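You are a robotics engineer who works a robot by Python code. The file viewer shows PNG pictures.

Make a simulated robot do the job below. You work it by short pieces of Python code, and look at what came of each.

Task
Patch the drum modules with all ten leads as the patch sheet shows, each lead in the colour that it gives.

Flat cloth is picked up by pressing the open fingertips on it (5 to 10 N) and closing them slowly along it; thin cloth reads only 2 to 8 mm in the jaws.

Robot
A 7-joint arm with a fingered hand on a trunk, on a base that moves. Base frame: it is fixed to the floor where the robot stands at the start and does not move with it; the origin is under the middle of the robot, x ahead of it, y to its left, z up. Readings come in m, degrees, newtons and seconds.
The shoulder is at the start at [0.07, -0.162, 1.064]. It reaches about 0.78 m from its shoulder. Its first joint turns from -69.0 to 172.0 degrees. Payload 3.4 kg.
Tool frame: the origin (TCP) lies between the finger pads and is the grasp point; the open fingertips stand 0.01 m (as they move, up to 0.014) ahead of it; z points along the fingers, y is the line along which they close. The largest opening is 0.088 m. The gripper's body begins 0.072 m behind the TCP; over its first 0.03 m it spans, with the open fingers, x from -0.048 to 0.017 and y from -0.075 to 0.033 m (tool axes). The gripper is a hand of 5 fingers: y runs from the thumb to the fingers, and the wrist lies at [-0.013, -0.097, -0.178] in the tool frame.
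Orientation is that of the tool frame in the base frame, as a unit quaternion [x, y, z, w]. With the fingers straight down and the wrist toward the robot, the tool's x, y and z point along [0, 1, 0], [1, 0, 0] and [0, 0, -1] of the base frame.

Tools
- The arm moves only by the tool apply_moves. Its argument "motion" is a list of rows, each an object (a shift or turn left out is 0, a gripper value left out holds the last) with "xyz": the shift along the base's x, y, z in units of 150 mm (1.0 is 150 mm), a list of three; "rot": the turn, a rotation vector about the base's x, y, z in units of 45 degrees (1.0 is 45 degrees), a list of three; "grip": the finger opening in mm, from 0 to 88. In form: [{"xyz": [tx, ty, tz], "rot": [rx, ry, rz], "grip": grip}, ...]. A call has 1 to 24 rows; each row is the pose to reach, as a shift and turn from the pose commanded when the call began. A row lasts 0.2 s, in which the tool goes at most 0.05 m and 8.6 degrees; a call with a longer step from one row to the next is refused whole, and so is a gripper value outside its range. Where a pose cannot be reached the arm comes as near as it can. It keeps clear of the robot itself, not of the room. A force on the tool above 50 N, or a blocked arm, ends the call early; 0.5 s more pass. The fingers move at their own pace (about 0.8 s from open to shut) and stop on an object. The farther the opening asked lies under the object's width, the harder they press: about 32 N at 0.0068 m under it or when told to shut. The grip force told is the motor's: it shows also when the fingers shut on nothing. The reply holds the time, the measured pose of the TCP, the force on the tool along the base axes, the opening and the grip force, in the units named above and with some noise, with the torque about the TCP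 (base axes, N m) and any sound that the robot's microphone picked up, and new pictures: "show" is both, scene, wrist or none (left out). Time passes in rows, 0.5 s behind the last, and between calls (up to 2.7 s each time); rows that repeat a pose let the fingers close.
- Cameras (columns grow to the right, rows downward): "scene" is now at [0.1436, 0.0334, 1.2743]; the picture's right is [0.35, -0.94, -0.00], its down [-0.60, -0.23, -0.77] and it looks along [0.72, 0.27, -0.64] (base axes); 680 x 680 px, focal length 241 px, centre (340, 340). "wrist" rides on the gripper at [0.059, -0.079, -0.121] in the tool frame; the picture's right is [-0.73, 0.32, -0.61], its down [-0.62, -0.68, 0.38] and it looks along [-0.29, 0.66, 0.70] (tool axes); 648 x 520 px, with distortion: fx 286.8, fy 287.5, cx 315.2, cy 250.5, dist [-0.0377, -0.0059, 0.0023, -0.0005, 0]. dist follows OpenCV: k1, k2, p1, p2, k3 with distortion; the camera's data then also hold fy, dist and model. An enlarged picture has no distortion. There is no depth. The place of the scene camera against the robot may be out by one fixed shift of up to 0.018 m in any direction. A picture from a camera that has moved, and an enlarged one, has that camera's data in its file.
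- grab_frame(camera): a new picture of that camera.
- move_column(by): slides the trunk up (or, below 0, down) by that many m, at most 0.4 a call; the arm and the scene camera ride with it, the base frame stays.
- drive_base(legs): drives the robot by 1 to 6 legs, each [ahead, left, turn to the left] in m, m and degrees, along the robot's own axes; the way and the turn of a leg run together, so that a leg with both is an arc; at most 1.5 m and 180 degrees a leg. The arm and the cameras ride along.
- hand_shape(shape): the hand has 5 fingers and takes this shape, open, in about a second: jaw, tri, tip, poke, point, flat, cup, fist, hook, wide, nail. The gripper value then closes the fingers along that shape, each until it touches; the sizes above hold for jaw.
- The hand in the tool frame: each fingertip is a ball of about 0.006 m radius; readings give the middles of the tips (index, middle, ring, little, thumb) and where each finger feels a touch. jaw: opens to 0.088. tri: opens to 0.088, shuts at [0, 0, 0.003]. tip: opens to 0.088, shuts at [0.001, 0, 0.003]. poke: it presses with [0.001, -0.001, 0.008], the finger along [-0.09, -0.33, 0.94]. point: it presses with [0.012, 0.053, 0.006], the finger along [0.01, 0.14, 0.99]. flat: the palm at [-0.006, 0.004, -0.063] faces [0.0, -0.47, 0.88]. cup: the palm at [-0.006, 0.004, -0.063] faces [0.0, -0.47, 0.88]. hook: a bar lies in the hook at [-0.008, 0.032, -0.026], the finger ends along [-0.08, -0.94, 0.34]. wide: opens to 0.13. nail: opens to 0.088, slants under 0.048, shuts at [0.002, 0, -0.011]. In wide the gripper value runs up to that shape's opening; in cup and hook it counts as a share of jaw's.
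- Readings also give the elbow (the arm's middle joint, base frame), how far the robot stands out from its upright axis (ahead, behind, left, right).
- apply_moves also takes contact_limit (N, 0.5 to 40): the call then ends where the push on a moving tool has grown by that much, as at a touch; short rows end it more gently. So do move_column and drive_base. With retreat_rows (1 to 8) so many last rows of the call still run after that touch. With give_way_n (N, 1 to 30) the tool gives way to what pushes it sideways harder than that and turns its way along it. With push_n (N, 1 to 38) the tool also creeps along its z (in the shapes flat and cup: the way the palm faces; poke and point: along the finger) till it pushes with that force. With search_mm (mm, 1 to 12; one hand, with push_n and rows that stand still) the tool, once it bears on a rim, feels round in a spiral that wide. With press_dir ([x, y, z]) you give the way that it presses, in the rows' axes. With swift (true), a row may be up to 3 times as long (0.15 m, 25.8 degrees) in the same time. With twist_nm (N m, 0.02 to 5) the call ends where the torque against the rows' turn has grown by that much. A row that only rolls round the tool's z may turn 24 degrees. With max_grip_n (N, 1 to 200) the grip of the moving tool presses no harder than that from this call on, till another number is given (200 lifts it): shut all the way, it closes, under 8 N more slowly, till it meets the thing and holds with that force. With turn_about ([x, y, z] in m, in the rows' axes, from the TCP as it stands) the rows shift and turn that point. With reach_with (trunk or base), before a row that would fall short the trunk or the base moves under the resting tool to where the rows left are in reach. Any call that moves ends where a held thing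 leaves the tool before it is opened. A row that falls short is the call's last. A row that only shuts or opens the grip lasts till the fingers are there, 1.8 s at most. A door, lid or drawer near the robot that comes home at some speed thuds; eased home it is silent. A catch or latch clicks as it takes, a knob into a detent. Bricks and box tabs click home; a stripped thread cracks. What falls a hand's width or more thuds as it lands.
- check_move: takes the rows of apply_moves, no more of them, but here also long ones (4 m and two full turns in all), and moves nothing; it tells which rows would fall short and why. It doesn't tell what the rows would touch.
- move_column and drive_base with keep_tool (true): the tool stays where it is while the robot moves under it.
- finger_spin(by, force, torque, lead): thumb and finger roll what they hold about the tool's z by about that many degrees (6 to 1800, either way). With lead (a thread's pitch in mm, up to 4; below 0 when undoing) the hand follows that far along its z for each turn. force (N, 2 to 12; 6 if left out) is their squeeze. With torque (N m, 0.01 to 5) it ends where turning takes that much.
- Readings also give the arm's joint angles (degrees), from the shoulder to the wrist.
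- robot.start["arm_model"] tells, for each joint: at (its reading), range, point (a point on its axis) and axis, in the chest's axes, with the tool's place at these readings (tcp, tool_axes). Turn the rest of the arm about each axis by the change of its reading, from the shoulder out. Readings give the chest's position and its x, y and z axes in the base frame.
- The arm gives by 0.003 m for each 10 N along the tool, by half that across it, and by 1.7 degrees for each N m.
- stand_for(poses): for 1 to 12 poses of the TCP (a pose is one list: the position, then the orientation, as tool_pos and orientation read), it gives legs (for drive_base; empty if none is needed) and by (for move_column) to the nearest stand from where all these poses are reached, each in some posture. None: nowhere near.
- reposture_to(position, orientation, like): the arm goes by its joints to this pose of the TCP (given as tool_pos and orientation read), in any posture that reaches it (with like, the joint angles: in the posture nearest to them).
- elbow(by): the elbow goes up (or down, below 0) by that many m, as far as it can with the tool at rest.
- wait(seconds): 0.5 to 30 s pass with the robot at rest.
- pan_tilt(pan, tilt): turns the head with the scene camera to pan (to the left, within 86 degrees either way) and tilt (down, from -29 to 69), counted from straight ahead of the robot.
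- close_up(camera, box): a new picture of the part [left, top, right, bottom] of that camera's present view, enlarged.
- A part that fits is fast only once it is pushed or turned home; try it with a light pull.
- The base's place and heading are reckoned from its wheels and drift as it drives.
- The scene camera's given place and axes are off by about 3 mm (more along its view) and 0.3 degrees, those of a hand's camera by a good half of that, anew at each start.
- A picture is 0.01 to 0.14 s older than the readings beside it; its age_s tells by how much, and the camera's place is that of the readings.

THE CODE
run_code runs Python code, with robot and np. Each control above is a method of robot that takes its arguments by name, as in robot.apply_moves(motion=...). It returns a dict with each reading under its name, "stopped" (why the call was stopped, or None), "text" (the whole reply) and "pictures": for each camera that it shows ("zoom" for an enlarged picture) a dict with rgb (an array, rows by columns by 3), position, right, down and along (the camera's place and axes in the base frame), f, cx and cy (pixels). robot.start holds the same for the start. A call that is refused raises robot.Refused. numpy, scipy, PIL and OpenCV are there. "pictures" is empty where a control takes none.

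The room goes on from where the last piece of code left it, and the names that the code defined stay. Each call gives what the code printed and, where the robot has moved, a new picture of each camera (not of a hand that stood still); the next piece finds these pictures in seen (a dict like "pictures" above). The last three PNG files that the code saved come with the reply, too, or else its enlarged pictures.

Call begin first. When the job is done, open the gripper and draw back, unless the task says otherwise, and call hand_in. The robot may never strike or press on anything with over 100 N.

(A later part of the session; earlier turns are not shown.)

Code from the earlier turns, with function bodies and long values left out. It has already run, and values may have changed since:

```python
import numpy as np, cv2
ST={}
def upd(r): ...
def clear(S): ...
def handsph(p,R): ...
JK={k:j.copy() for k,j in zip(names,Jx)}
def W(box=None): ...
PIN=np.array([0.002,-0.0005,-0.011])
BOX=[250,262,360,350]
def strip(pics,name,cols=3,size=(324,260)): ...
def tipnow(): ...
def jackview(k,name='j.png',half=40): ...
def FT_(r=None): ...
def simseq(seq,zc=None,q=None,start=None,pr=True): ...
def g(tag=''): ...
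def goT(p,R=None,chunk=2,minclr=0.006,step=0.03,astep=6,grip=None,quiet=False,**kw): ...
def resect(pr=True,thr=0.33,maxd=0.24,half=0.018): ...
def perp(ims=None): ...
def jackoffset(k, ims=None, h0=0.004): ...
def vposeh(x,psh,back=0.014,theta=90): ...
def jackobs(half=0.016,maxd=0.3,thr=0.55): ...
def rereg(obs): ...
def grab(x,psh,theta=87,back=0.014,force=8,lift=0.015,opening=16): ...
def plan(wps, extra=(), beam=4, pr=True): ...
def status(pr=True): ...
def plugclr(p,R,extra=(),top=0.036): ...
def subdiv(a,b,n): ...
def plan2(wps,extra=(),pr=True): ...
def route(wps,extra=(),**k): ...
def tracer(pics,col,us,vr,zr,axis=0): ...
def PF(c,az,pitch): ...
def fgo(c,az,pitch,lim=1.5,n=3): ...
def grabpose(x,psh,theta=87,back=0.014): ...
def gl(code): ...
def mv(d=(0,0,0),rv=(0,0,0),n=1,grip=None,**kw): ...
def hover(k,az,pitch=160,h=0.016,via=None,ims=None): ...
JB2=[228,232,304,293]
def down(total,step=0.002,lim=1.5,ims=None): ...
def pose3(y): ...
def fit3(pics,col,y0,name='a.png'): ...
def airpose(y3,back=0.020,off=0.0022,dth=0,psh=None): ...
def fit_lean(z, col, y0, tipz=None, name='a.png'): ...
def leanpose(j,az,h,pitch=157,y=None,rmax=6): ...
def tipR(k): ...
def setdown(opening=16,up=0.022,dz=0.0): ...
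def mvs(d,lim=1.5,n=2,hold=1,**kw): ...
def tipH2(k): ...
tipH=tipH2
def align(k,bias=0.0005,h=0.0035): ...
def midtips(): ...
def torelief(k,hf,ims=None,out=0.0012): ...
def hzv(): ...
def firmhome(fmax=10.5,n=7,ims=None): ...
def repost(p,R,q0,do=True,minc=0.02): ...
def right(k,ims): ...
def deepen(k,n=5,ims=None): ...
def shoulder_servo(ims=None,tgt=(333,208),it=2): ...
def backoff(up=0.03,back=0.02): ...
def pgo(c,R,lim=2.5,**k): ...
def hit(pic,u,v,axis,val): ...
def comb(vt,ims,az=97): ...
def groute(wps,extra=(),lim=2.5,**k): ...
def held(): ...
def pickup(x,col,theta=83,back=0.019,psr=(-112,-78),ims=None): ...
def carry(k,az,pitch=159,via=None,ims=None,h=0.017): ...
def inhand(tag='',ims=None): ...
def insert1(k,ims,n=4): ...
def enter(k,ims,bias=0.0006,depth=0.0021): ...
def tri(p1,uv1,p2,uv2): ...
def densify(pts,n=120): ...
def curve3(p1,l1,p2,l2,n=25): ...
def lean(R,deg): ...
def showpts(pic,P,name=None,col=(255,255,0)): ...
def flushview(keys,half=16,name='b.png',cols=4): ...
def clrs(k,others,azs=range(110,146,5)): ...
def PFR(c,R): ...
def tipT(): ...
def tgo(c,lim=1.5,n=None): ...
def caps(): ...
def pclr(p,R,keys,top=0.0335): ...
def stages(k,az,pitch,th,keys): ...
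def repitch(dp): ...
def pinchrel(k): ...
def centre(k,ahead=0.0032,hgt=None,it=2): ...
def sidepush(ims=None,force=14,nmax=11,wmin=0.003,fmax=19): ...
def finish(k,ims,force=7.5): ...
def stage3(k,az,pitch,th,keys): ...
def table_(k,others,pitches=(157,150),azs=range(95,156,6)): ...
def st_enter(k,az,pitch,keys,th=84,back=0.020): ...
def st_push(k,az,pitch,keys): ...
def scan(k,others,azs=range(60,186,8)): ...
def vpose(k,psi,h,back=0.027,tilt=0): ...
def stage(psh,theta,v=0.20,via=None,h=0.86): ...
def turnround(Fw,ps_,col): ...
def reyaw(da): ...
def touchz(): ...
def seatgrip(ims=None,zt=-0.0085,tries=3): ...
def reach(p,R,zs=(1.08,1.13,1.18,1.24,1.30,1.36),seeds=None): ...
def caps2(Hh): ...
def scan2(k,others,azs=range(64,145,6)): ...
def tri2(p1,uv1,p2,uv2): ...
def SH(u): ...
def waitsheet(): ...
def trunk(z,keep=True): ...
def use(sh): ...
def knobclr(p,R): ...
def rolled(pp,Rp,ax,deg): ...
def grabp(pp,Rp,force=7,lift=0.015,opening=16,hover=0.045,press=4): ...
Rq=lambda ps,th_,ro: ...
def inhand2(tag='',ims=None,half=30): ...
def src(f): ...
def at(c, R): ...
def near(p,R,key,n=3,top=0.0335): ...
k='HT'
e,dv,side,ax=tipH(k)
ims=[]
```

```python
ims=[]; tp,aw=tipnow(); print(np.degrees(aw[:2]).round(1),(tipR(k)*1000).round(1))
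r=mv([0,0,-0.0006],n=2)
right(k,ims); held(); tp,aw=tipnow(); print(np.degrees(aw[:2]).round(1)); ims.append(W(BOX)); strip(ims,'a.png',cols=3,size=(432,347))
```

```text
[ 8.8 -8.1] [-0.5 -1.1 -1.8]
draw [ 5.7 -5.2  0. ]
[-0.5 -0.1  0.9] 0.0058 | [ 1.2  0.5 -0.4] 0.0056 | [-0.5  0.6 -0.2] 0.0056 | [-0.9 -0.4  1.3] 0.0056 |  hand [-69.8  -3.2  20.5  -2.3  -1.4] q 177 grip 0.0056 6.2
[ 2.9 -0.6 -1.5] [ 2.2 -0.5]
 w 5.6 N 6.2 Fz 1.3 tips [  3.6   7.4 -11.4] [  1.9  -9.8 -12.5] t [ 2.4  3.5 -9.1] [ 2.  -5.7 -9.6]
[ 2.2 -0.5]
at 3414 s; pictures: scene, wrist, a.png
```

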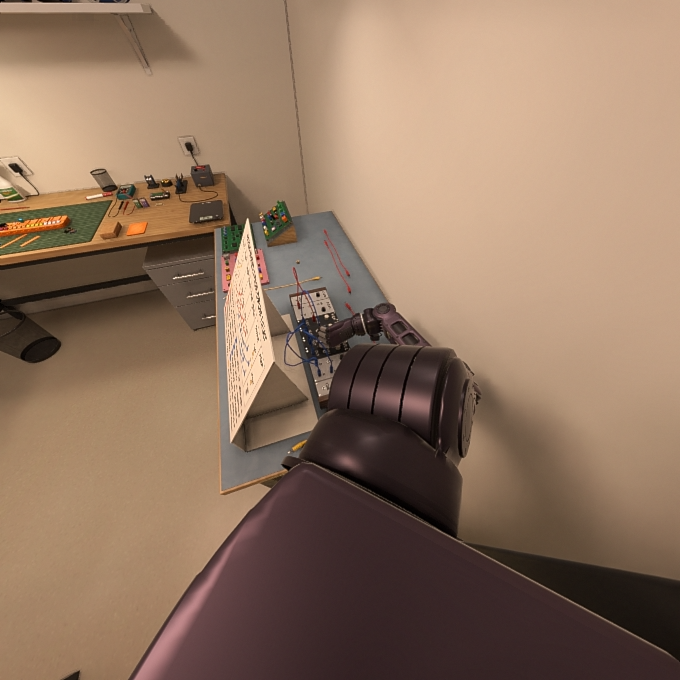

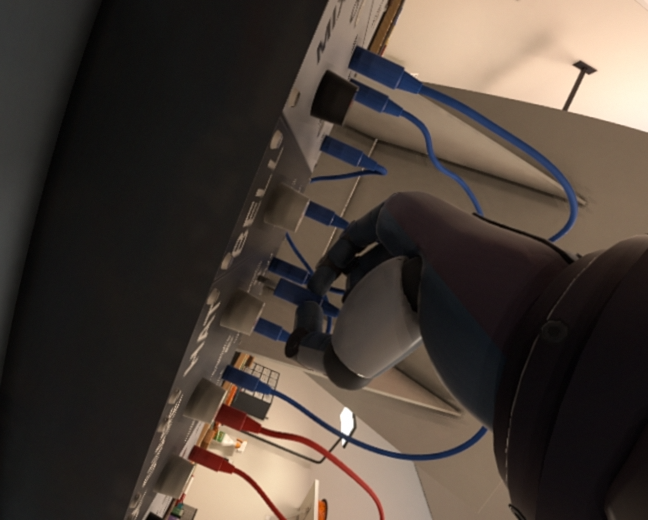

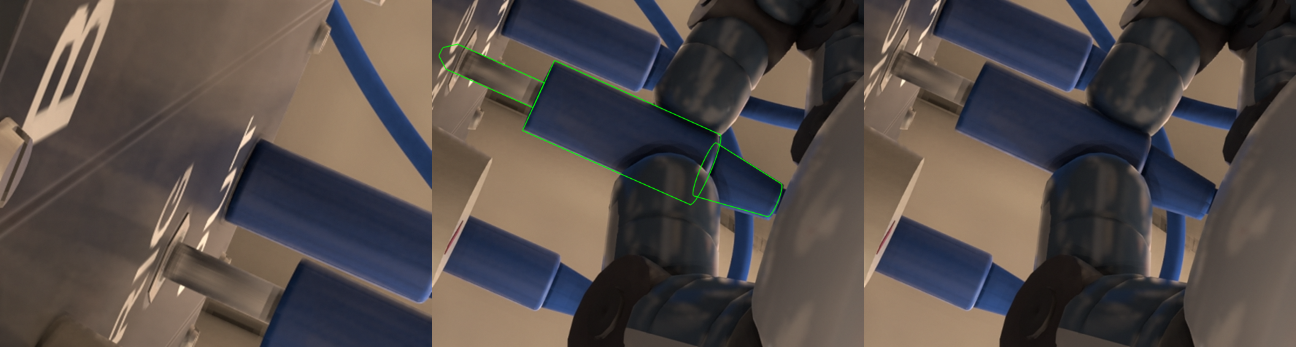

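```python
ims=[]; hf=deepen(k,3,ims); torelief(k,hf,ims); strip(ims,'a.png',cols=2,size=(486,390)); pinchrel(k)
for pitch in (120,126,132,138):
    row=[]
    for az in (88,94,100,106,112,118,124,130):
        p,R=leanpose(JK['1'],az,-0.0145,pitch,y=np.array([-(pitch-90),-2,0.027,-0.001,-0.001])); c=pclr(p,R,['2','3','4']); row.append(f"{az}:{c['2']*1000:.0f}/{c['3']*1000:.0f}/{c['4']*1000:.0f}/k{knobclr(p,R)*1000:.0f}")
    print(pitch,' '.join(row))
```

```text
[ 0.1 -0.5  1.4] 0.0056 [] | [ 0.9 -0.2  2.7] 0.0056 [] | [-0.4 -0.7  3.6] 0.0059 [] | hf 9.4
tip [ 2.8 -0.5  2.5] depth -2.8 side -0.4 n 3 reg [ 1.3 -0.7  0.1] axis [ 2.3 -0.8] camz 22
shift [-0.5  1.9 -0.6]
 hand [-71.2  -5.2  26.1  -2.1   0.7] q 174 grip 0.0109 0.0
outward offset mm 1.3 back 26.3
n 3 jack ahead 1.1 side -0.8 pinch height 35.3
120 88:21/-3/14/k3 94:23/-0/11/k2 100:23/2/8/k2 106:22/3/5/k3 112:19/4/4/k4 118:16/5/4/k6 124:13/7/5/k8 130:10/9/7/k10
126 88:18/-2/11/k3 94:21/0/8/k2 100:23/3/5/k2 106:21/4/3/k3 112:18/5/2/k4 118:15/6/3/k5 124:12/8/4/k7 130:9/10/7/k10
132 88:16/-2/8/k3 94:19/1/5/k2 100:22/3/3/k2 106:19/4/1/k2 112:16/6/1/k3 118:14/8/2/k5 124:11/10/4/k7 130:7/12/7/k9
138 88:14/-1/5/k3 94:17/1/3/k2 100:20/4/1/k1 106:17/5/-1/k2 112:14/7/-1/k3 118:12/9/1/k4 124:9/11/4/k6 130:6/13/7/k7
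at 3419 s; pictures: scene, wrist, a.png
```

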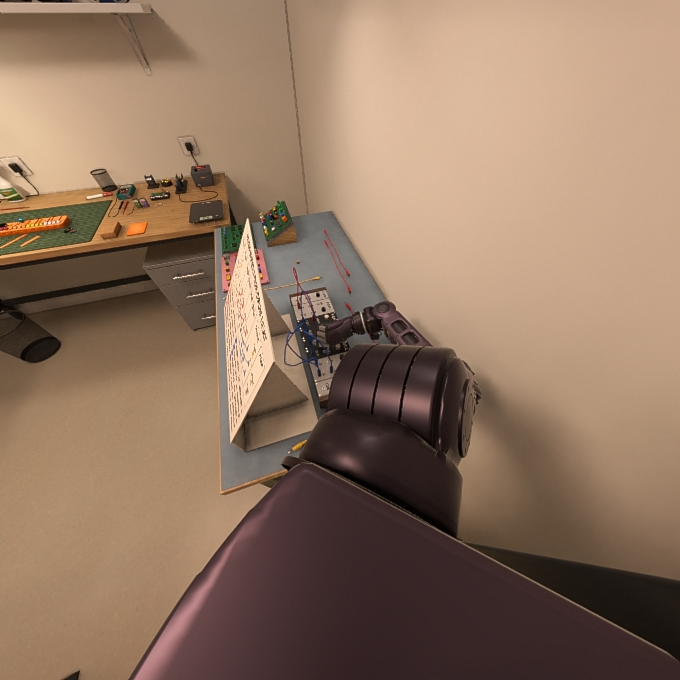

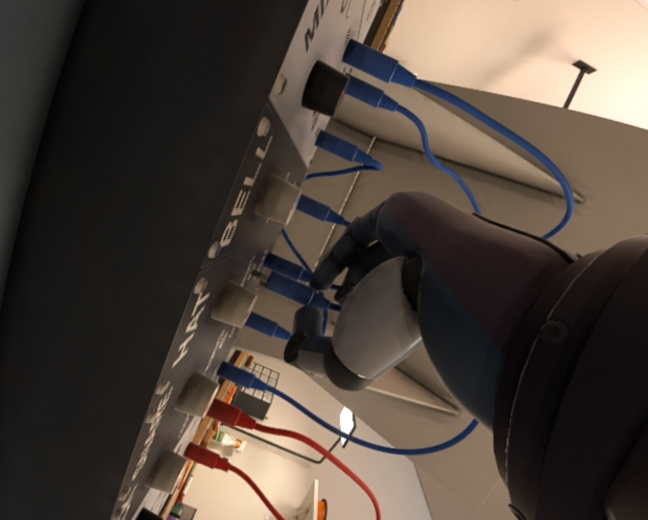

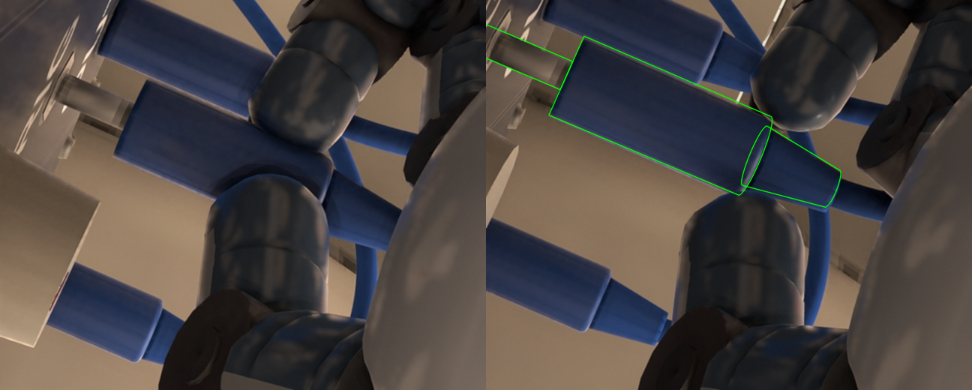

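```python
for kk in ('1','HT'):
  for az,pitch in ((130,130),(128,130),(130,134),(126,130)):
    y=np.array([-(pitch-90),-2,0.027,-0.001,-0.001])
    for h in (0.02,-0.0145):
        p,R=leanpose(JK[kk],az,h,pitch,y=y); print(kk,az,pitch,h,{a:round(b,3) for a,b in clear(handsph(p,R)).items() if b<0.05},reach(p,R,zs=(1.22,1.25,1.29,1.33,1.37)))
```

```text
1 130 130 0.02 {} [(1.22, 0.016, 111, -80), (1.25, 0.028, 106, -80), (1.29, 0.043, 100, -80), (1.33, 0.062, 92, -80), (1.37, 0.082, 83, -80)]
1 130 130 -0.0145 {'case': 0.02} [(1.22, 0.029, 106, -80), (1.25, 0.041, 101, -80), (1.29, 0.059, 93, -80), (1.33, 0.079, 85, -80), (1.37, 0.099, 74, -80)]
1 128 130 0.02 {} [(1.22, 0.02, 112, -80), (1.25, 0.032, 107, -80), (1.29, 0.05, 101, -80), (1.33, 0.068, 93, -80), (1.37, 0.087, 84, -81)]
1 128 130 -0.0145 {'case': 0.02} [(1.22, 0.034, 107, -80), (1.25, 0.047, 102, -80), (1.29, 0.065, 94, -80), (1.33, 0.085, 86, -81), (1.37, 0.105, 75, -80)]
1 130 134 0.02 {} [(1.22, 0.023, 111, -80), (1.25, 0.035, 106, -80), (1.29, 0.05, 100, -80), (1.33, 0.068, 92, -80), (1.37, 0.086, 83, -80)]
1 130 134 -0.0145 {'case': 0.02} [(1.22, 0.036, 106, -80), (1.25, 0.047, 101, -80), (1.29, 0.065, 93, -80), (1.33, 0.084, 84, -80), (1.37, 0.103, 73, -80)]
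1 126 130 0.02 {} [(1.22, 0.025, 113, -80), (1.25, 0.037, 108, -80), (1.29, 0.055, 102, -80), (1.33, 0.074, 94, -80), (1.37, 0.093, 86, -81)]
1 126 130 -0.0145 {'case': 0.02} [(1.22, 0.039, 108, -80), (1.25, 0.053, 103, -80), (1.29, 0.071, 96, -80), (1.33, 0.09, 87, -81), (1.37, 0.107, 77, -79)]
HT 130 130 0.02 {} [(1.22, 0.029, 92, -80), (1.25, 0.041, 88, -80), (1.29, 0.057, 81, -80), (1.33, 0.076, 73, -81), (1.37, 0.096, 62, -81)]
HT 130 130 -0.0145 {'case': 0.02} [(1.22, 0.043, 87, -81), (1.25, 0.055, 82, -80), (1.29, 0.073, 74, -81), (1.33, 0.093, 64, -81), (1.37, 0.116, 51, -81)]
HT 128 130 0.02 {} [(1.22, 0.033, 93, -80), (1.25, 0.044, 89, -80), (1.29, 0.061, 83, -80), (1.33, 0.08, 74, -81), (1.37, 0.1, 64, -81)]
HT 128 130 -0.0145 {'case': 0.02} [(1.22, 0.046, 89, -80), (1.25, 0.059, 84, -81), (1.29, 0.077, 76, -80), (1.33, 0.098, 66, -81), (1.37, 0.117, 53, -81)]
HT 130 134 0.02 {} [(1.22, 0.034, 93, -80), (1.25, 0.046, 88, -80), (1.29, 0.062, 81, -80), (1.33, 0.079, 73, -81), (1.37, 0.099, 62, -81)]
HT 130 134 -0.0145 {'case': 0.02} [(1.22, 0.047, 87, -81), (1.25, 0.059, 82, -80), (1.29, 0.077, 74, -81), (1.33, 0.096, 64, -81), (1.37, 0.113, 50, -81)]
HT 126 130 0.02 {} [(1.22, 0.036, 95, -80), (1.25, 0.048, 91, -80), (1.29, 0.066, 84, -81), (1.33, 0.084, 76, -80), (1.37, 0.105, 66, -81)]
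HT 126 130 -0.0145 {'case': 0.02} [(1.22, 0.05, 90, -80), (1.25, 0.063, 85, -81), (1.29, 0.082, 77, -80), (1.33, 0.102, 67, -81), (1.37, 0.118, 55, -80)]
at 3419 s; pictures: none, as the robot has not moved
```

```python
ims=[]
r=mv(grip=12,n=2); mvs([0,0,0.001],lim=0)
for i in range(4):
    repitch(-6.8); print(FT_().round(1))
d=centre(k,ahead=0.0022,hgt=hf+0.0268); pinchrel(k); ims.append(W(BOX)); ims.append(W()); strip(ims,'a.png',cols=2,size=(648,520)); status()
```

```text
pitch 164.57430339901802
[0.4 0.2 0.3]
[0.307 0.311 0.884] [ -17.   21.   53.   81.  109.  -81. -172.] err 0.0147 arm {} hand {'table': 0.02, 'case': 0.027}
Traceback (most recent call last):
  File "code490", line 4, in <module>
    repitch(-6.8); print(FT_().round(1))
    ~~~~~~~^^^^^^
  File "code389", line 3, in repitch
    p2=c+Q.apply(pc-c); assert simseq([(p2,Q*Rc)],pr=False)
                               ~~~~~~^^^^^^^^^^^^^^^^^^^^^^
AssertionError
at 3422 s; pictures: scene, wrist
```

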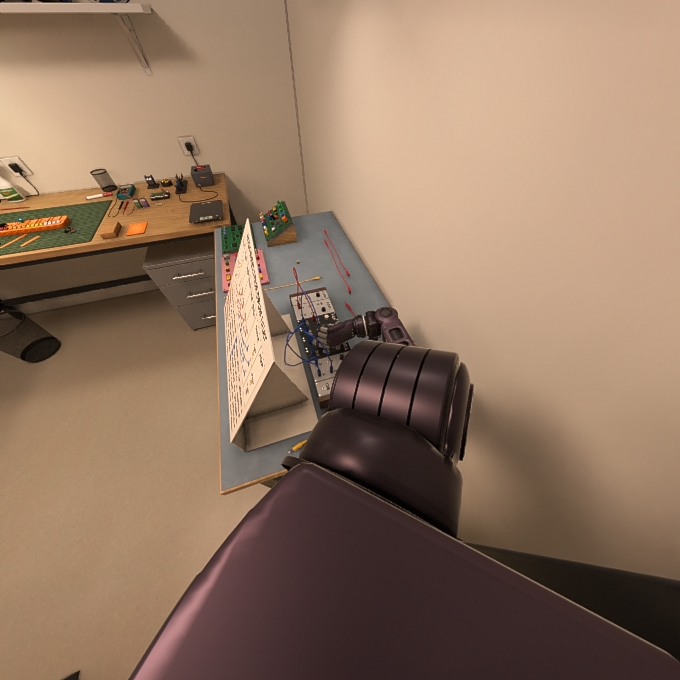

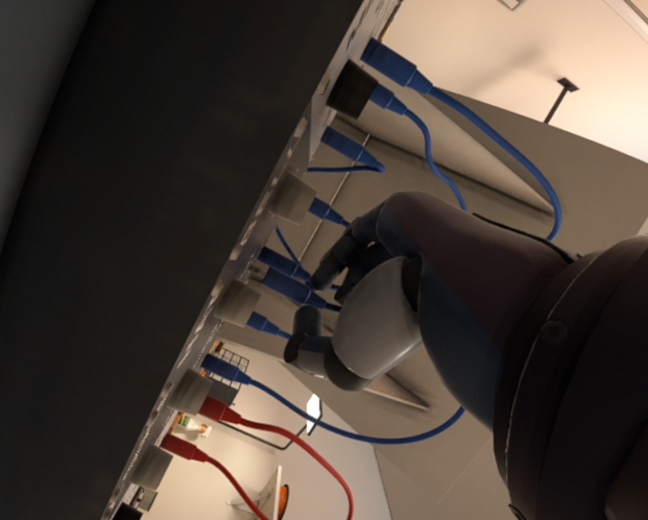

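```python
ims=[]
for i in range(5):
    repitch(6.7); print(FT_().round(1))
d=centre(k,ahead=0.0022,hgt=hf+0.0268); pinchrel(k); ims.append(W(BOX)); ims.append(W()); strip(ims,'a.png',cols=2,size=(648,520)); status()
```

```text
pitch 158.21023608981452
[-0.2 -1.2 -0.5]
pitch 151.47975071766467
[-1.   0.6 -0.4]
pitch 144.9188708786344
[-0.1 -0.3  0.4]
pitch 138.3752391141042
[0.2 0.5 0. ]
pitch 131.29640781853982
[-0.2 -0.7  0. ]
n 7 jack ahead 3.5 side -2.8 pinch height 36.2
n 7 jack ahead 2.2 side 0.4 pinch height 36.2
n 7 jack ahead 2.2 side 0.4 pinch height 36.2
TCP [0.314 0.309 0.875] zc 1.25 J [ -31.   45.   35.   87.  106.  -68. -136.] arm {'wall': 0.016} hand {}
at 3434 s; pictures: scene, wrist, a.png
```

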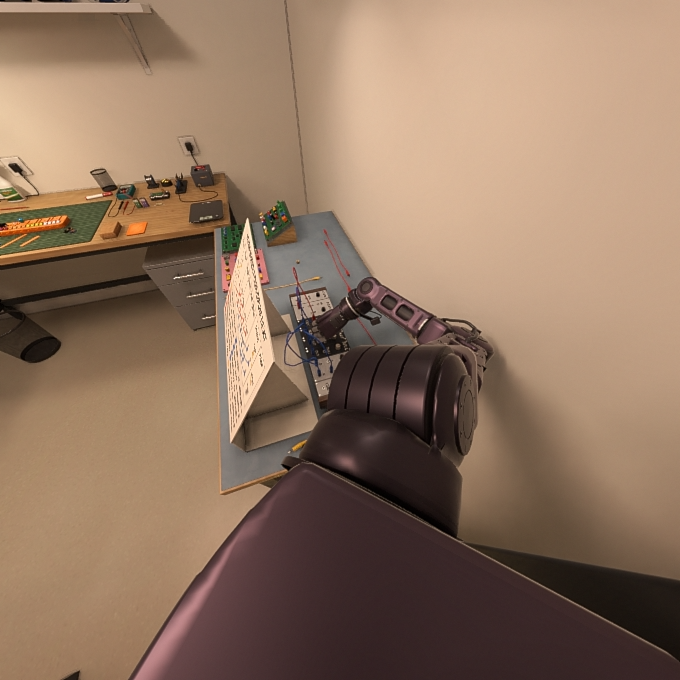

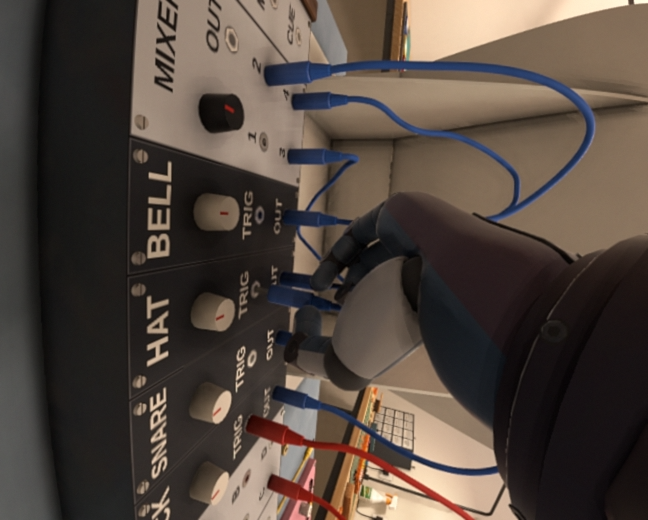

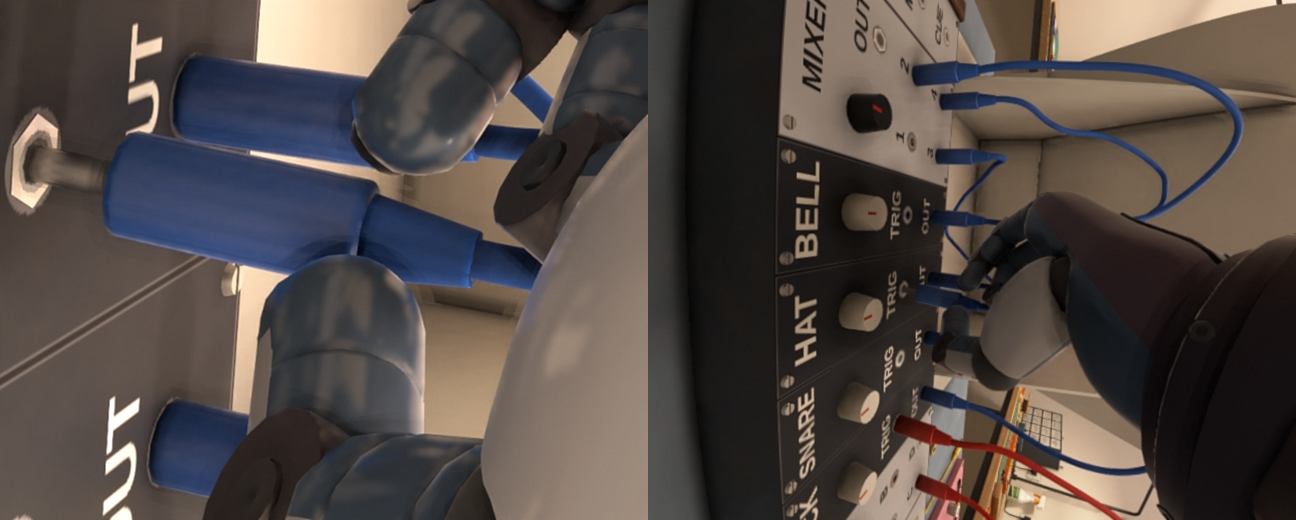

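```python
upd(robot.elbow(by=-0.04)); status(); trunk(1.30); status()
d=centre(k,ahead=0.0022,hgt=hf+0.0272); pinchrel(k)
ims=[]; r=mv(grip=0,n=6,max_grip_n=4); g('shut'); ims.append(W(BOX)); strip(ims,'a.png',cols=1,size=(648,520))
```

```text
TCP [0.313 0.308 0.875] zc 1.25 J [ -22.   37.   42.   87.   94.  -80. -134.] arm {} hand {}
TCP [0.311 0.309 0.875] zc 1.3 J [ -18.   35.   38.   77.   93.  -79. -143.] arm {} hand {}
n 7 jack ahead 2.0 side -0.3 pinch height 36.0
n 7 jack ahead 2.6 side 0.6 pinch height 37.2
n 7 jack ahead 2.0 side -0.2 pinch height 36.5
shut w 2.3 N 4.1 Fz 2.8 tips [ 3.1  7.7 -9.2] [  0.8  -9.9 -11.3] t [ 1.3  3.6 -3.7] [ 1.  -6.4 -4.6]
at 3444 s; pictures: scene, wrist, a.png
```

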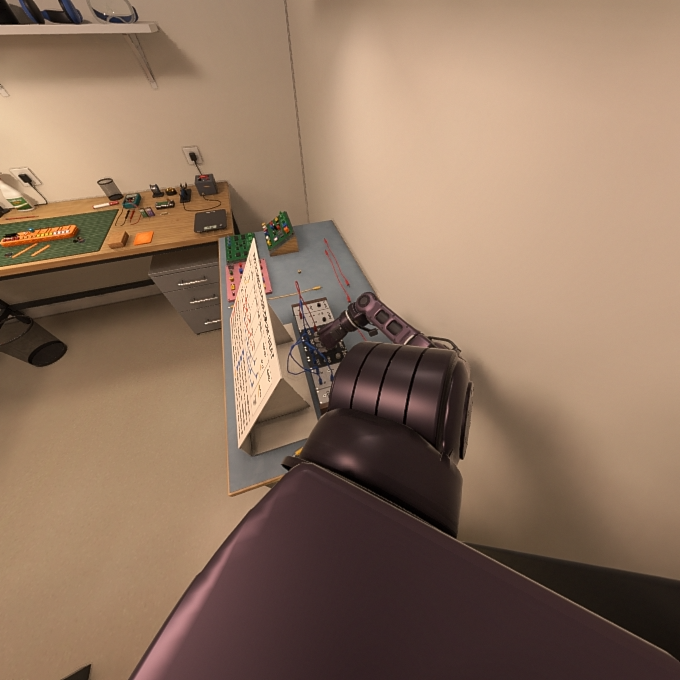

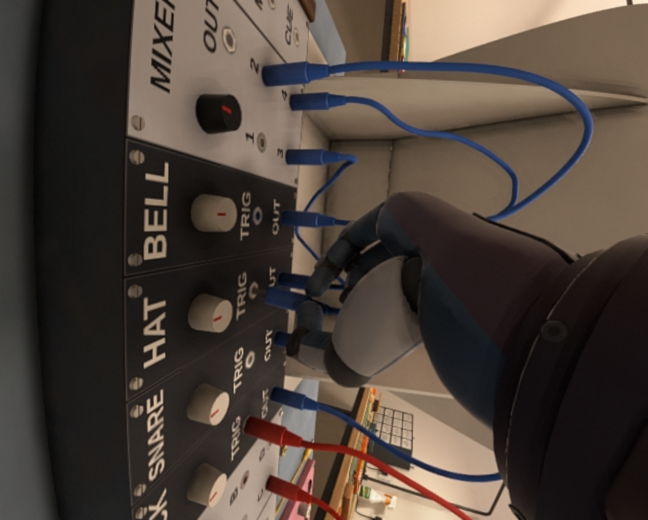

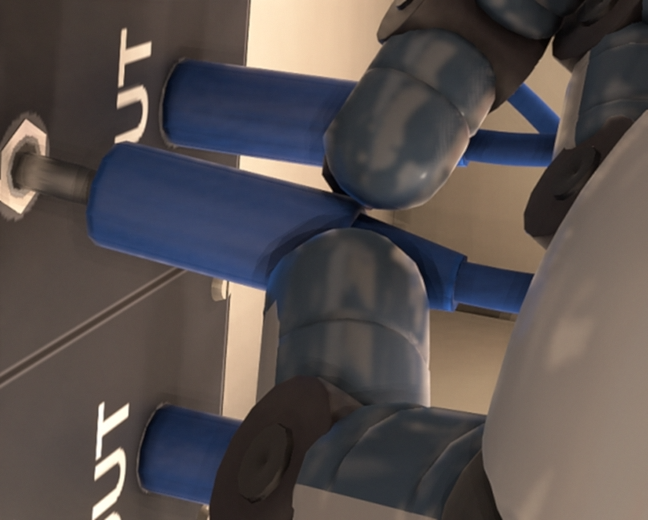

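```python
r=mv(grip=11,n=3,max_grip_n=5); r=mvs(hzv()*0.0026+[0,0,0.0006],lim=0); pinchrel(k)
ims=[W(BOX)]; r=mv(grip=0,n=6,max_grip_n=4); g('shut'); ims.append(W(BOX)); strip(ims,'a.png',cols=2,size=(648,520))
```

```text
n 7 jack ahead -0.0 side -0.8 pinch height 37.1
shut w 3.6 N 4.0 Fz 2.5 tips [  2.8   7.1 -10. ] [  2.   -9.4 -11.5] t [ 3.5  4.  -4.2] [ 2.5 -6.2 -5.5]
at 3448 s; pictures: scene, wrist, a.png
```

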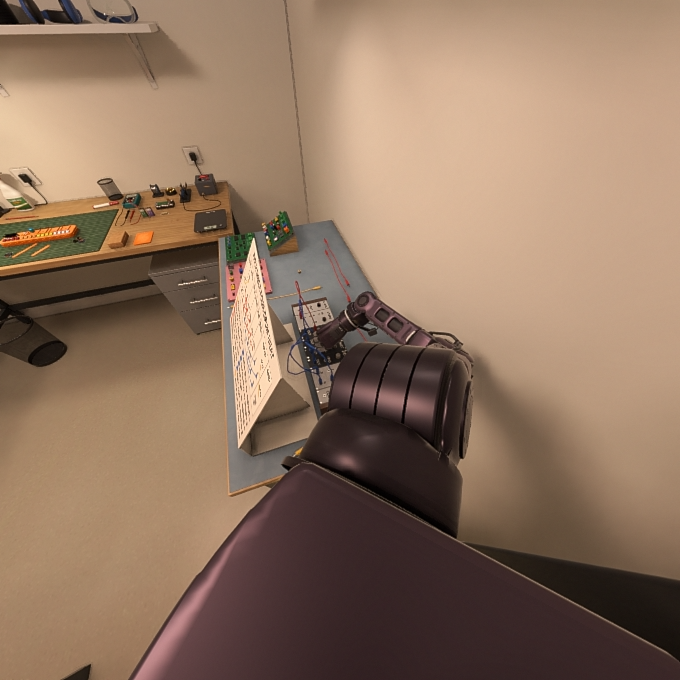

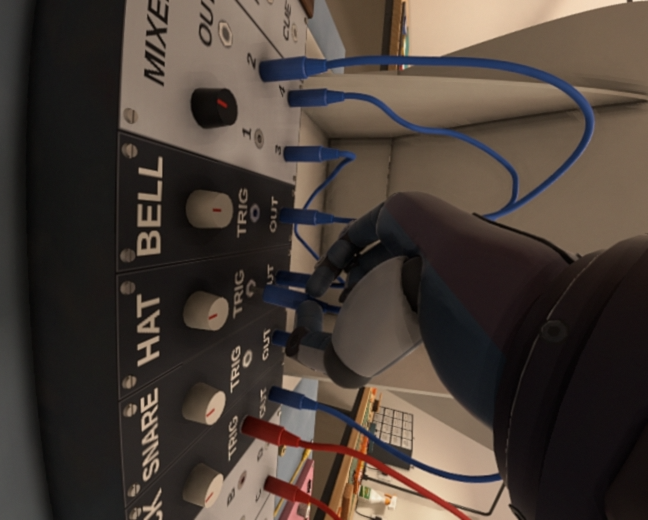

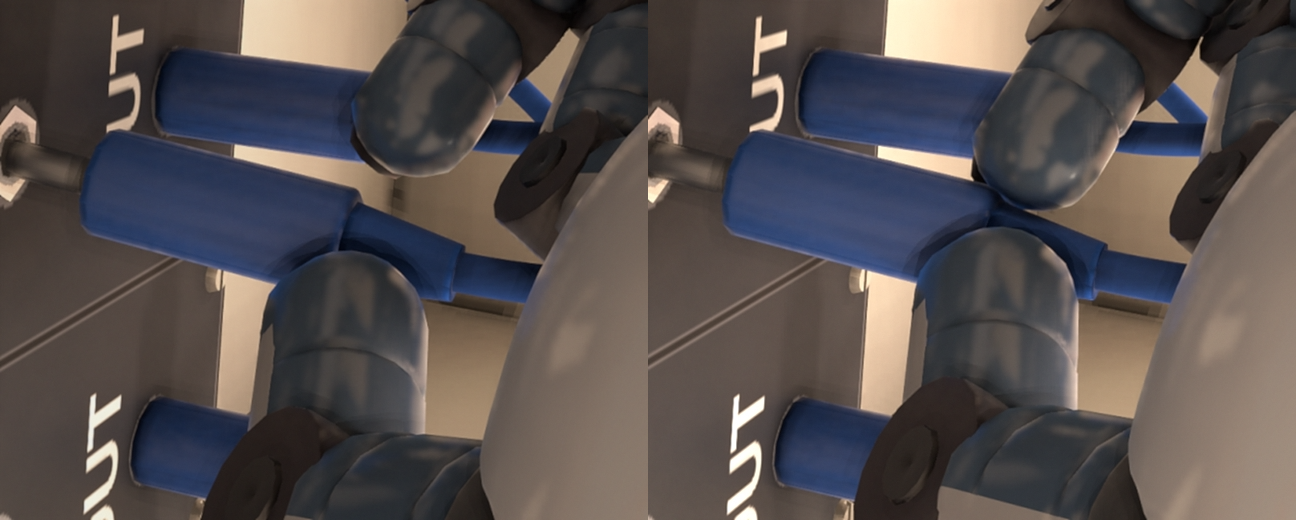

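```python
ST['y']=np.array([-46,-4,0.027,-0.003,-0.001]); ims=[]; inhand2('',ims); tipH(k); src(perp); strip(ims,'a.png',cols=1,size=(648,520)); print(PIN)
```

```text
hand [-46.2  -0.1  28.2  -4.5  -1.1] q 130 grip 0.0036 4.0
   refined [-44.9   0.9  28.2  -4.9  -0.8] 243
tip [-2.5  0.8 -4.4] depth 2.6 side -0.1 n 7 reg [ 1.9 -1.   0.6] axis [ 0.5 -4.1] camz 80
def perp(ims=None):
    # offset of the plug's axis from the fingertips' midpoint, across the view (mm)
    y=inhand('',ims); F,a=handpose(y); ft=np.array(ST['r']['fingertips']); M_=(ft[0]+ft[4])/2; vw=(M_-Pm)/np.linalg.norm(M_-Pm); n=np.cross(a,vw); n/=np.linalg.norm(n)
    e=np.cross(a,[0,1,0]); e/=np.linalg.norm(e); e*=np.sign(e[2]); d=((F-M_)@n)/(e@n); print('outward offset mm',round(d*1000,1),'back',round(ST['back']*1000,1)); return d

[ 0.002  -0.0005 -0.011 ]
at 3448 s; pictures: a.png
```

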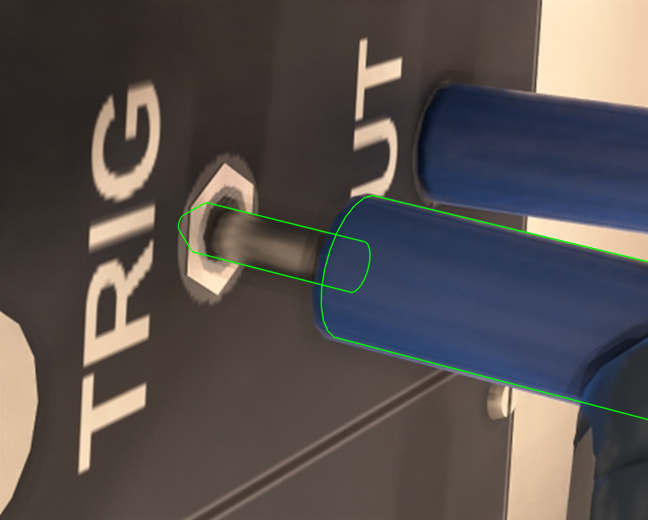

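```python
r=mv(grip=12.5,n=3,max_grip_n=5); r=mvs(hzv()*0.003+[0,0,0.0003]-np.cross([0,0,1],hzv())*0.0008,lim=0); pinchrel(k)
ims=[W(BOX)]; r=mv(grip=0,n=6,max_grip_n=4); g('shut'); ims.append(W(BOX)); strip(ims,'a.png',cols=2,size=(648,520))
```

```text
n 7 jack ahead -3.0 side 0.2 pinch height 36.9
shut w 3.6 N 4.4 Fz 0.9 tips [  2.8   7.  -10.3] [  1.7 -10.  -11.4] t [ 5.6  3.6 -6.1] [ 3.5 -4.7 -7.7]
at 3452 s; pictures: scene, wrist, a.png
```

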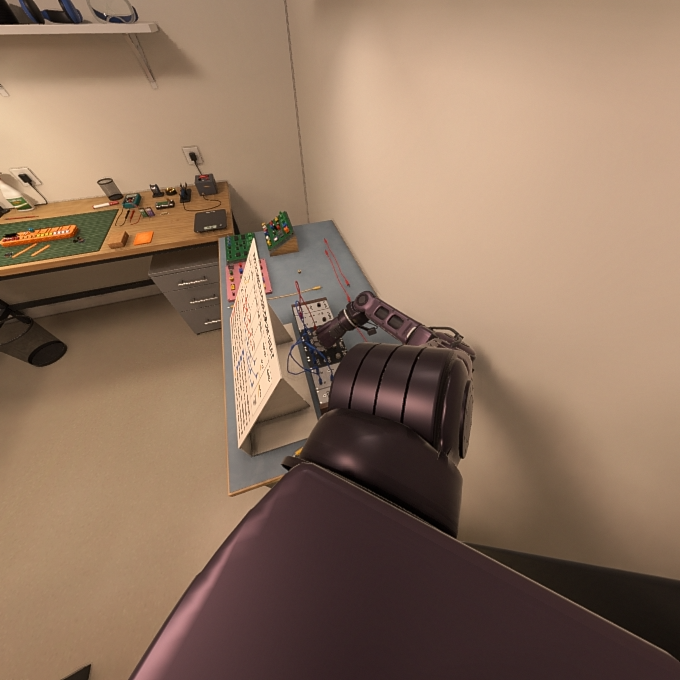

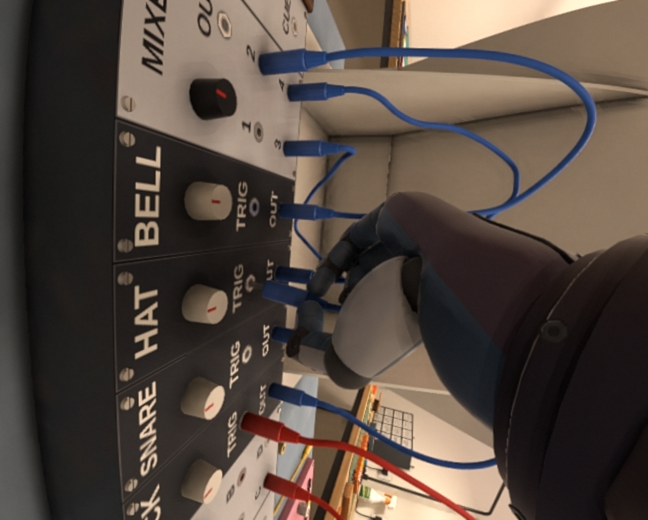

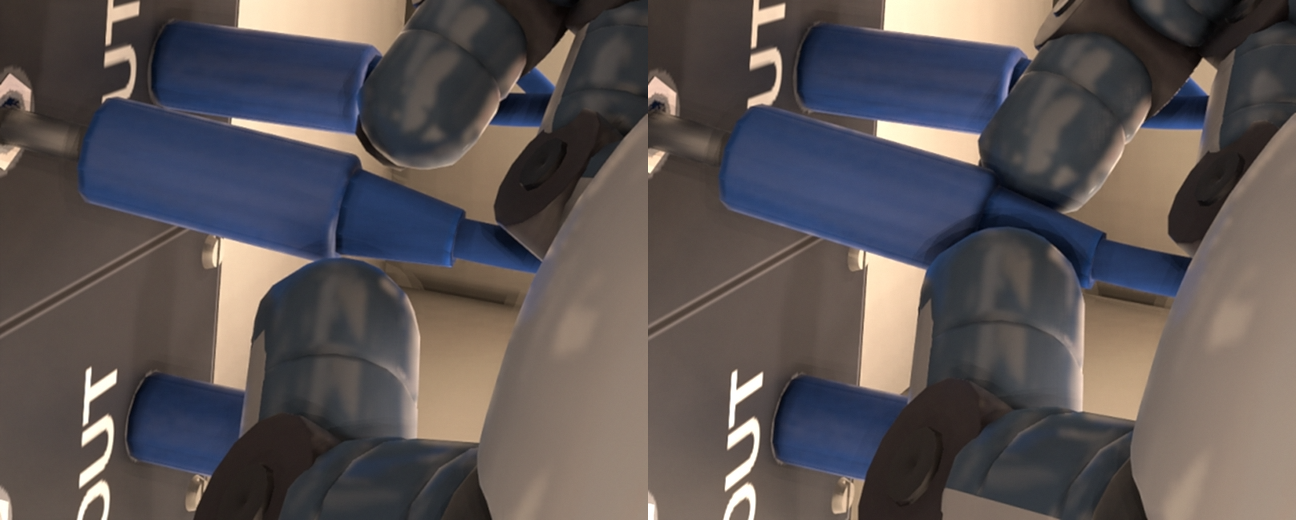

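```python
r=mv(grip=12.5,n=3,max_grip_n=5); r=mvs(hzv()*0.0017+[0,0,0.0012],lim=0); pinchrel(k)
ims=[W(BOX)]; r=mv(grip=0,n=6,max_grip_n=4); g('shut'); ims.append(W(BOX)); strip(ims,'a.png',cols=2,size=(648,520))
```

```text
n 7 jack ahead -4.0 side 0.4 pinch height 37.8
shut w 4.1 N 4.1 Fz 1.3 tips [  3.5   6.9 -10.6] [  2.  -10.2 -11.3] t [ 5.2  4.2 -7. ] [ 3.2 -4.9 -8.2]
at 3457 s; pictures: scene, wrist, a.png
```

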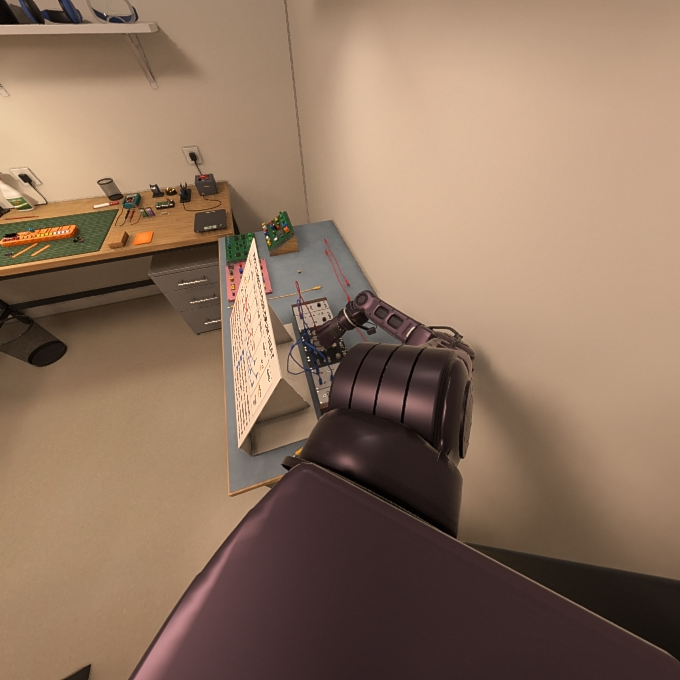

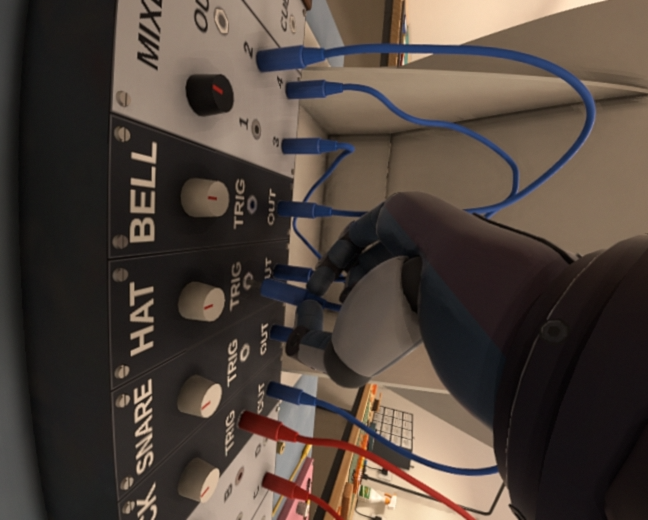

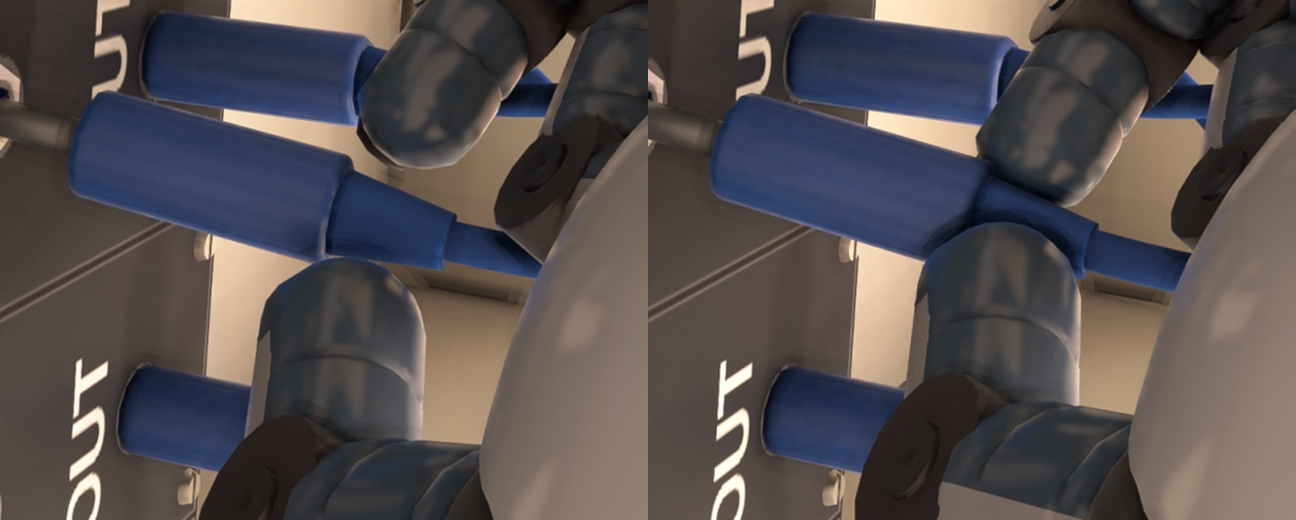

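```python
ims=[]; r=mv(grip=0,n=6,max_grip_n=7.5); g('firm')
r=mv(-hzv()*0.004,n=3); g('back'); ims.append(W(BOX))
for i in range(4):
    r=mv([0,0,0.002],n=2); g(str(i))
ims.append(W(BOX)); strip(ims,'a.png',cols=2,size=(648,520))
```

```text
firm w 3.3 N 7.2 Fz 1.2 tips [  3.5   6.9 -10.6] [  2.  -10.2 -11.3] t [ 5.3  2.8 -4.6] [ 3.4 -5.6 -6.9]
back w 3.3 N 7.8 Fz 0.9 tips [  3.5   6.9 -10.6] [  2.  -10.2 -11.3] t [ 5.2  2.3 -6.4] [ 2.5 -6.4 -6.3]
0 w 3.3 N 7.2 Fz -0.1 tips [  3.5   6.1 -10.3] [  2.  -10.2 -11.3] t [ 4.9  3.3 -4.4] [ 4.1 -6.7 -6.9]
1 w 3.1 N 7.8 Fz 0.0 tips [  3.5   6.1 -10.3] [  2.  -10.2 -11.3] t [ 4.9  3.2 -5.9] [ 4.2 -6.3 -7.2]
2 w 3.1 N 7.2 Fz 0.2 tips [  3.5   6.1 -10.3] [  2.  -10.2 -11.3] t [ 5.3  3.6 -5.8] [ 3.6 -6.2 -6.7]
3 w 3.1 N 7.9 Fz 0.4 tips [  3.5   6.1 -10.3] [  2.  -10.2 -11.3] t [ 5.1  4.  -6.2] [ 4.5 -5.9 -6.7]
at 3462 s; pictures: scene, wrist, a.png
```

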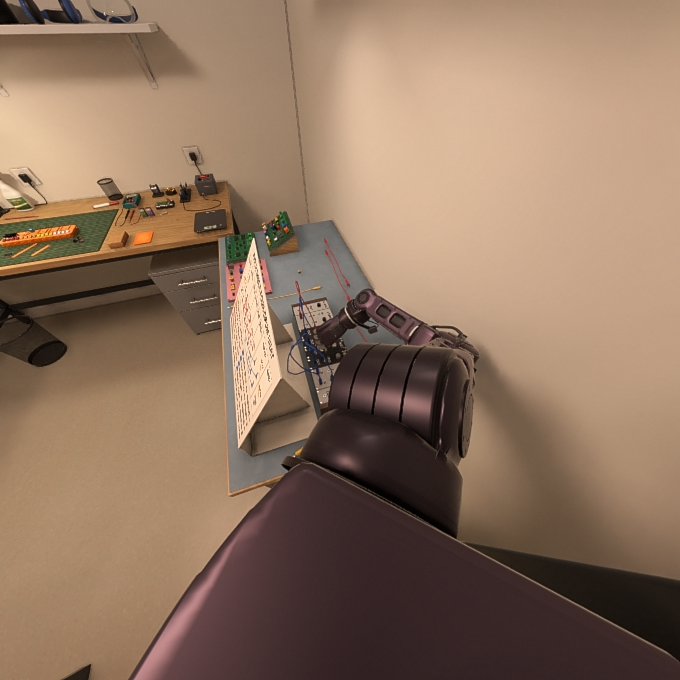

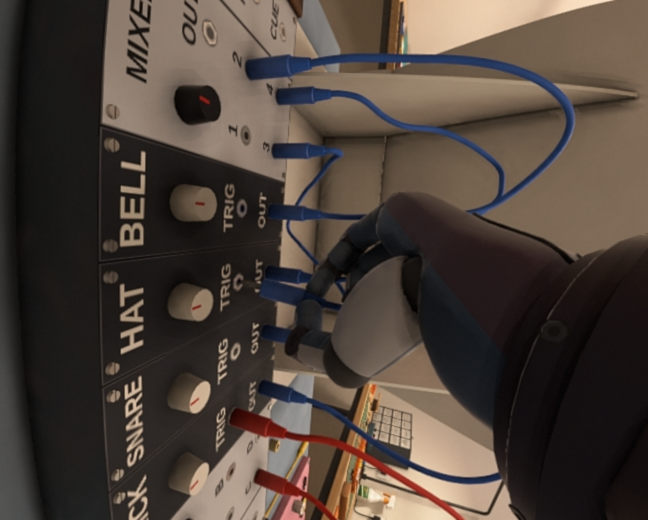

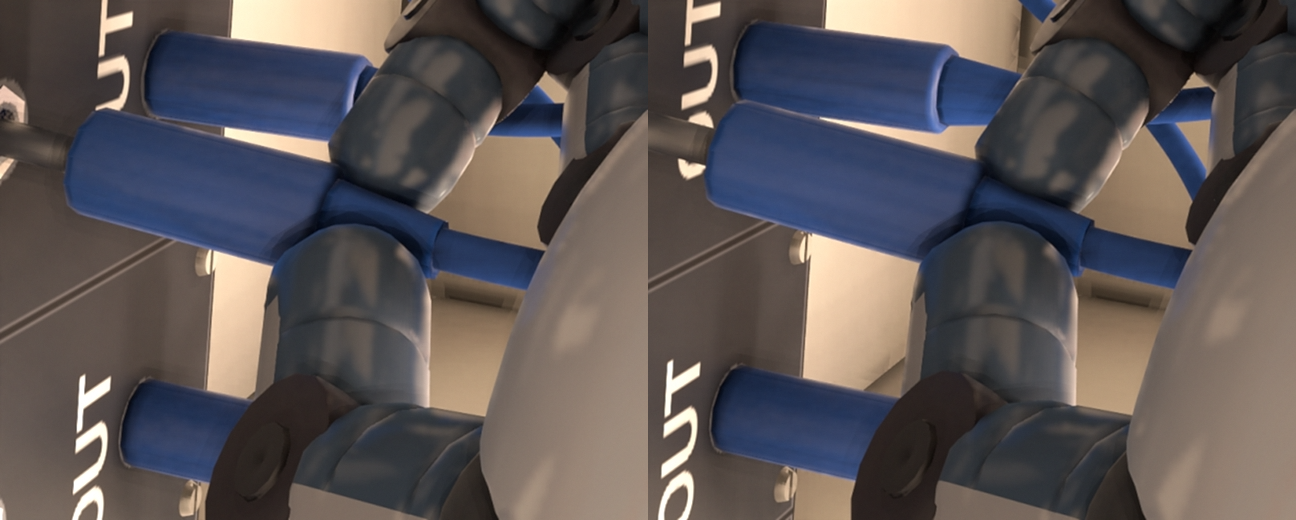

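```python
ST['y']=np.array([-48,-3,0.028,-0.002,-0.001]); ims=[]; inhand2('',ims); tipH(k); g(''); strip(ims,'a.png',cols=1,size=(648,520))
```

```text
hand [-47.3   0.6  28.9  -0.8  -1.6] q 149 grip 0.0031 7.9
   refined [-48.8  -0.4  28.8  -1.   -1.4] 294
tip [ 3.6 -1.6  3.8] depth -3.8 side 0.5 n 7 reg [ 0.6  0.7 -0. ] axis [ 4.  -6.3] camz 89
 w 3.1 N 7.9 Fz 0.4 tips [  3.5   6.1 -10.3] [  2.  -10.2 -11.3] t [ 5.1  4.  -6.2] [ 4.5 -5.9 -6.7]
at 3462 s; pictures: a.png
```

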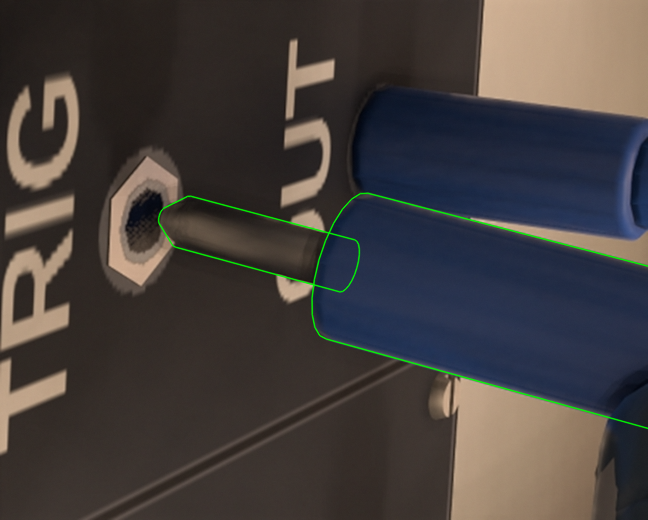

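```python
k='1'; ims=[]
p1,R1_=leanpose(JK['HT'],130,0.014,134); p2,R2_=leanpose(JK['1'],130,0.012,134)
wps=[(p1+[0.006,-0.004,0],R1_),(p2+[0.012,0.035,0.003],R2_),(p2+[0.008,0.0,0.002],R2_),(p2,R2_)]
print(simseq(wps+[leanpose(JK['1'],130,-0.0145,134)],pr=True))
try:
    for p,R in wps:
        goT(p,R,quiet=True,contact_limit=2.5,step=0.012,astep=5); print(FT_().round(1),ST['r']['grip_width']); ims.append(W()); held()
except RuntimeError as e: print(e)
status(); g(''); strip(ims,'a.png',cols=2,size=(486,390))
```

```text
[0.313 0.309 0.896] [ -21.   36.   40.   81.   95.  -78. -143.] err 0.0000 arm {'wall': 0.031} hand {}
[0.32  0.269 0.897] [ -28.   31.   43.   90.   95.  -77. -141.] err 0.0000 arm {'wall': 0.044} hand {}
[0.316 0.234 0.896] [ -31.   25.   45.   98.   92.  -78. -140.] err 0.0000 arm {'wall': 0.039} hand {}
[0.308 0.234 0.894] [ -30.   24.   44.   98.   92.  -77. -139.] err 0.0000 arm {'wall': 0.05} hand {}
[0.308 0.234 0.867] [ -29.   23.   42.   93.   91.  -76. -144.] err 0.0000 arm {'wall': 0.058} hand {'case': 0.021}
True
[-0.5 -0.1 -0.1] 0.0026
[-0.7 -0.3 -1.2] 0.0026
[ 0.2  0.1 -0.6] 0.0026
[ 0.3  0.3 -0.1] 0.0026
TCP [0.308 0.234 0.893] zc 1.3 J [ -30.   23.   46.   99.   90.  -79. -138.] arm {} hand {}
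 w 2.6 N 7.6 Fz -0.1 tips [  3.5   6.1 -10.3] [  2.  -10.2 -11.3] t [ 5.2  3.3 -5.4] [ 3.2 -6.5 -7.1]
at 3476 s; pictures: scene, wrist, a.png
```

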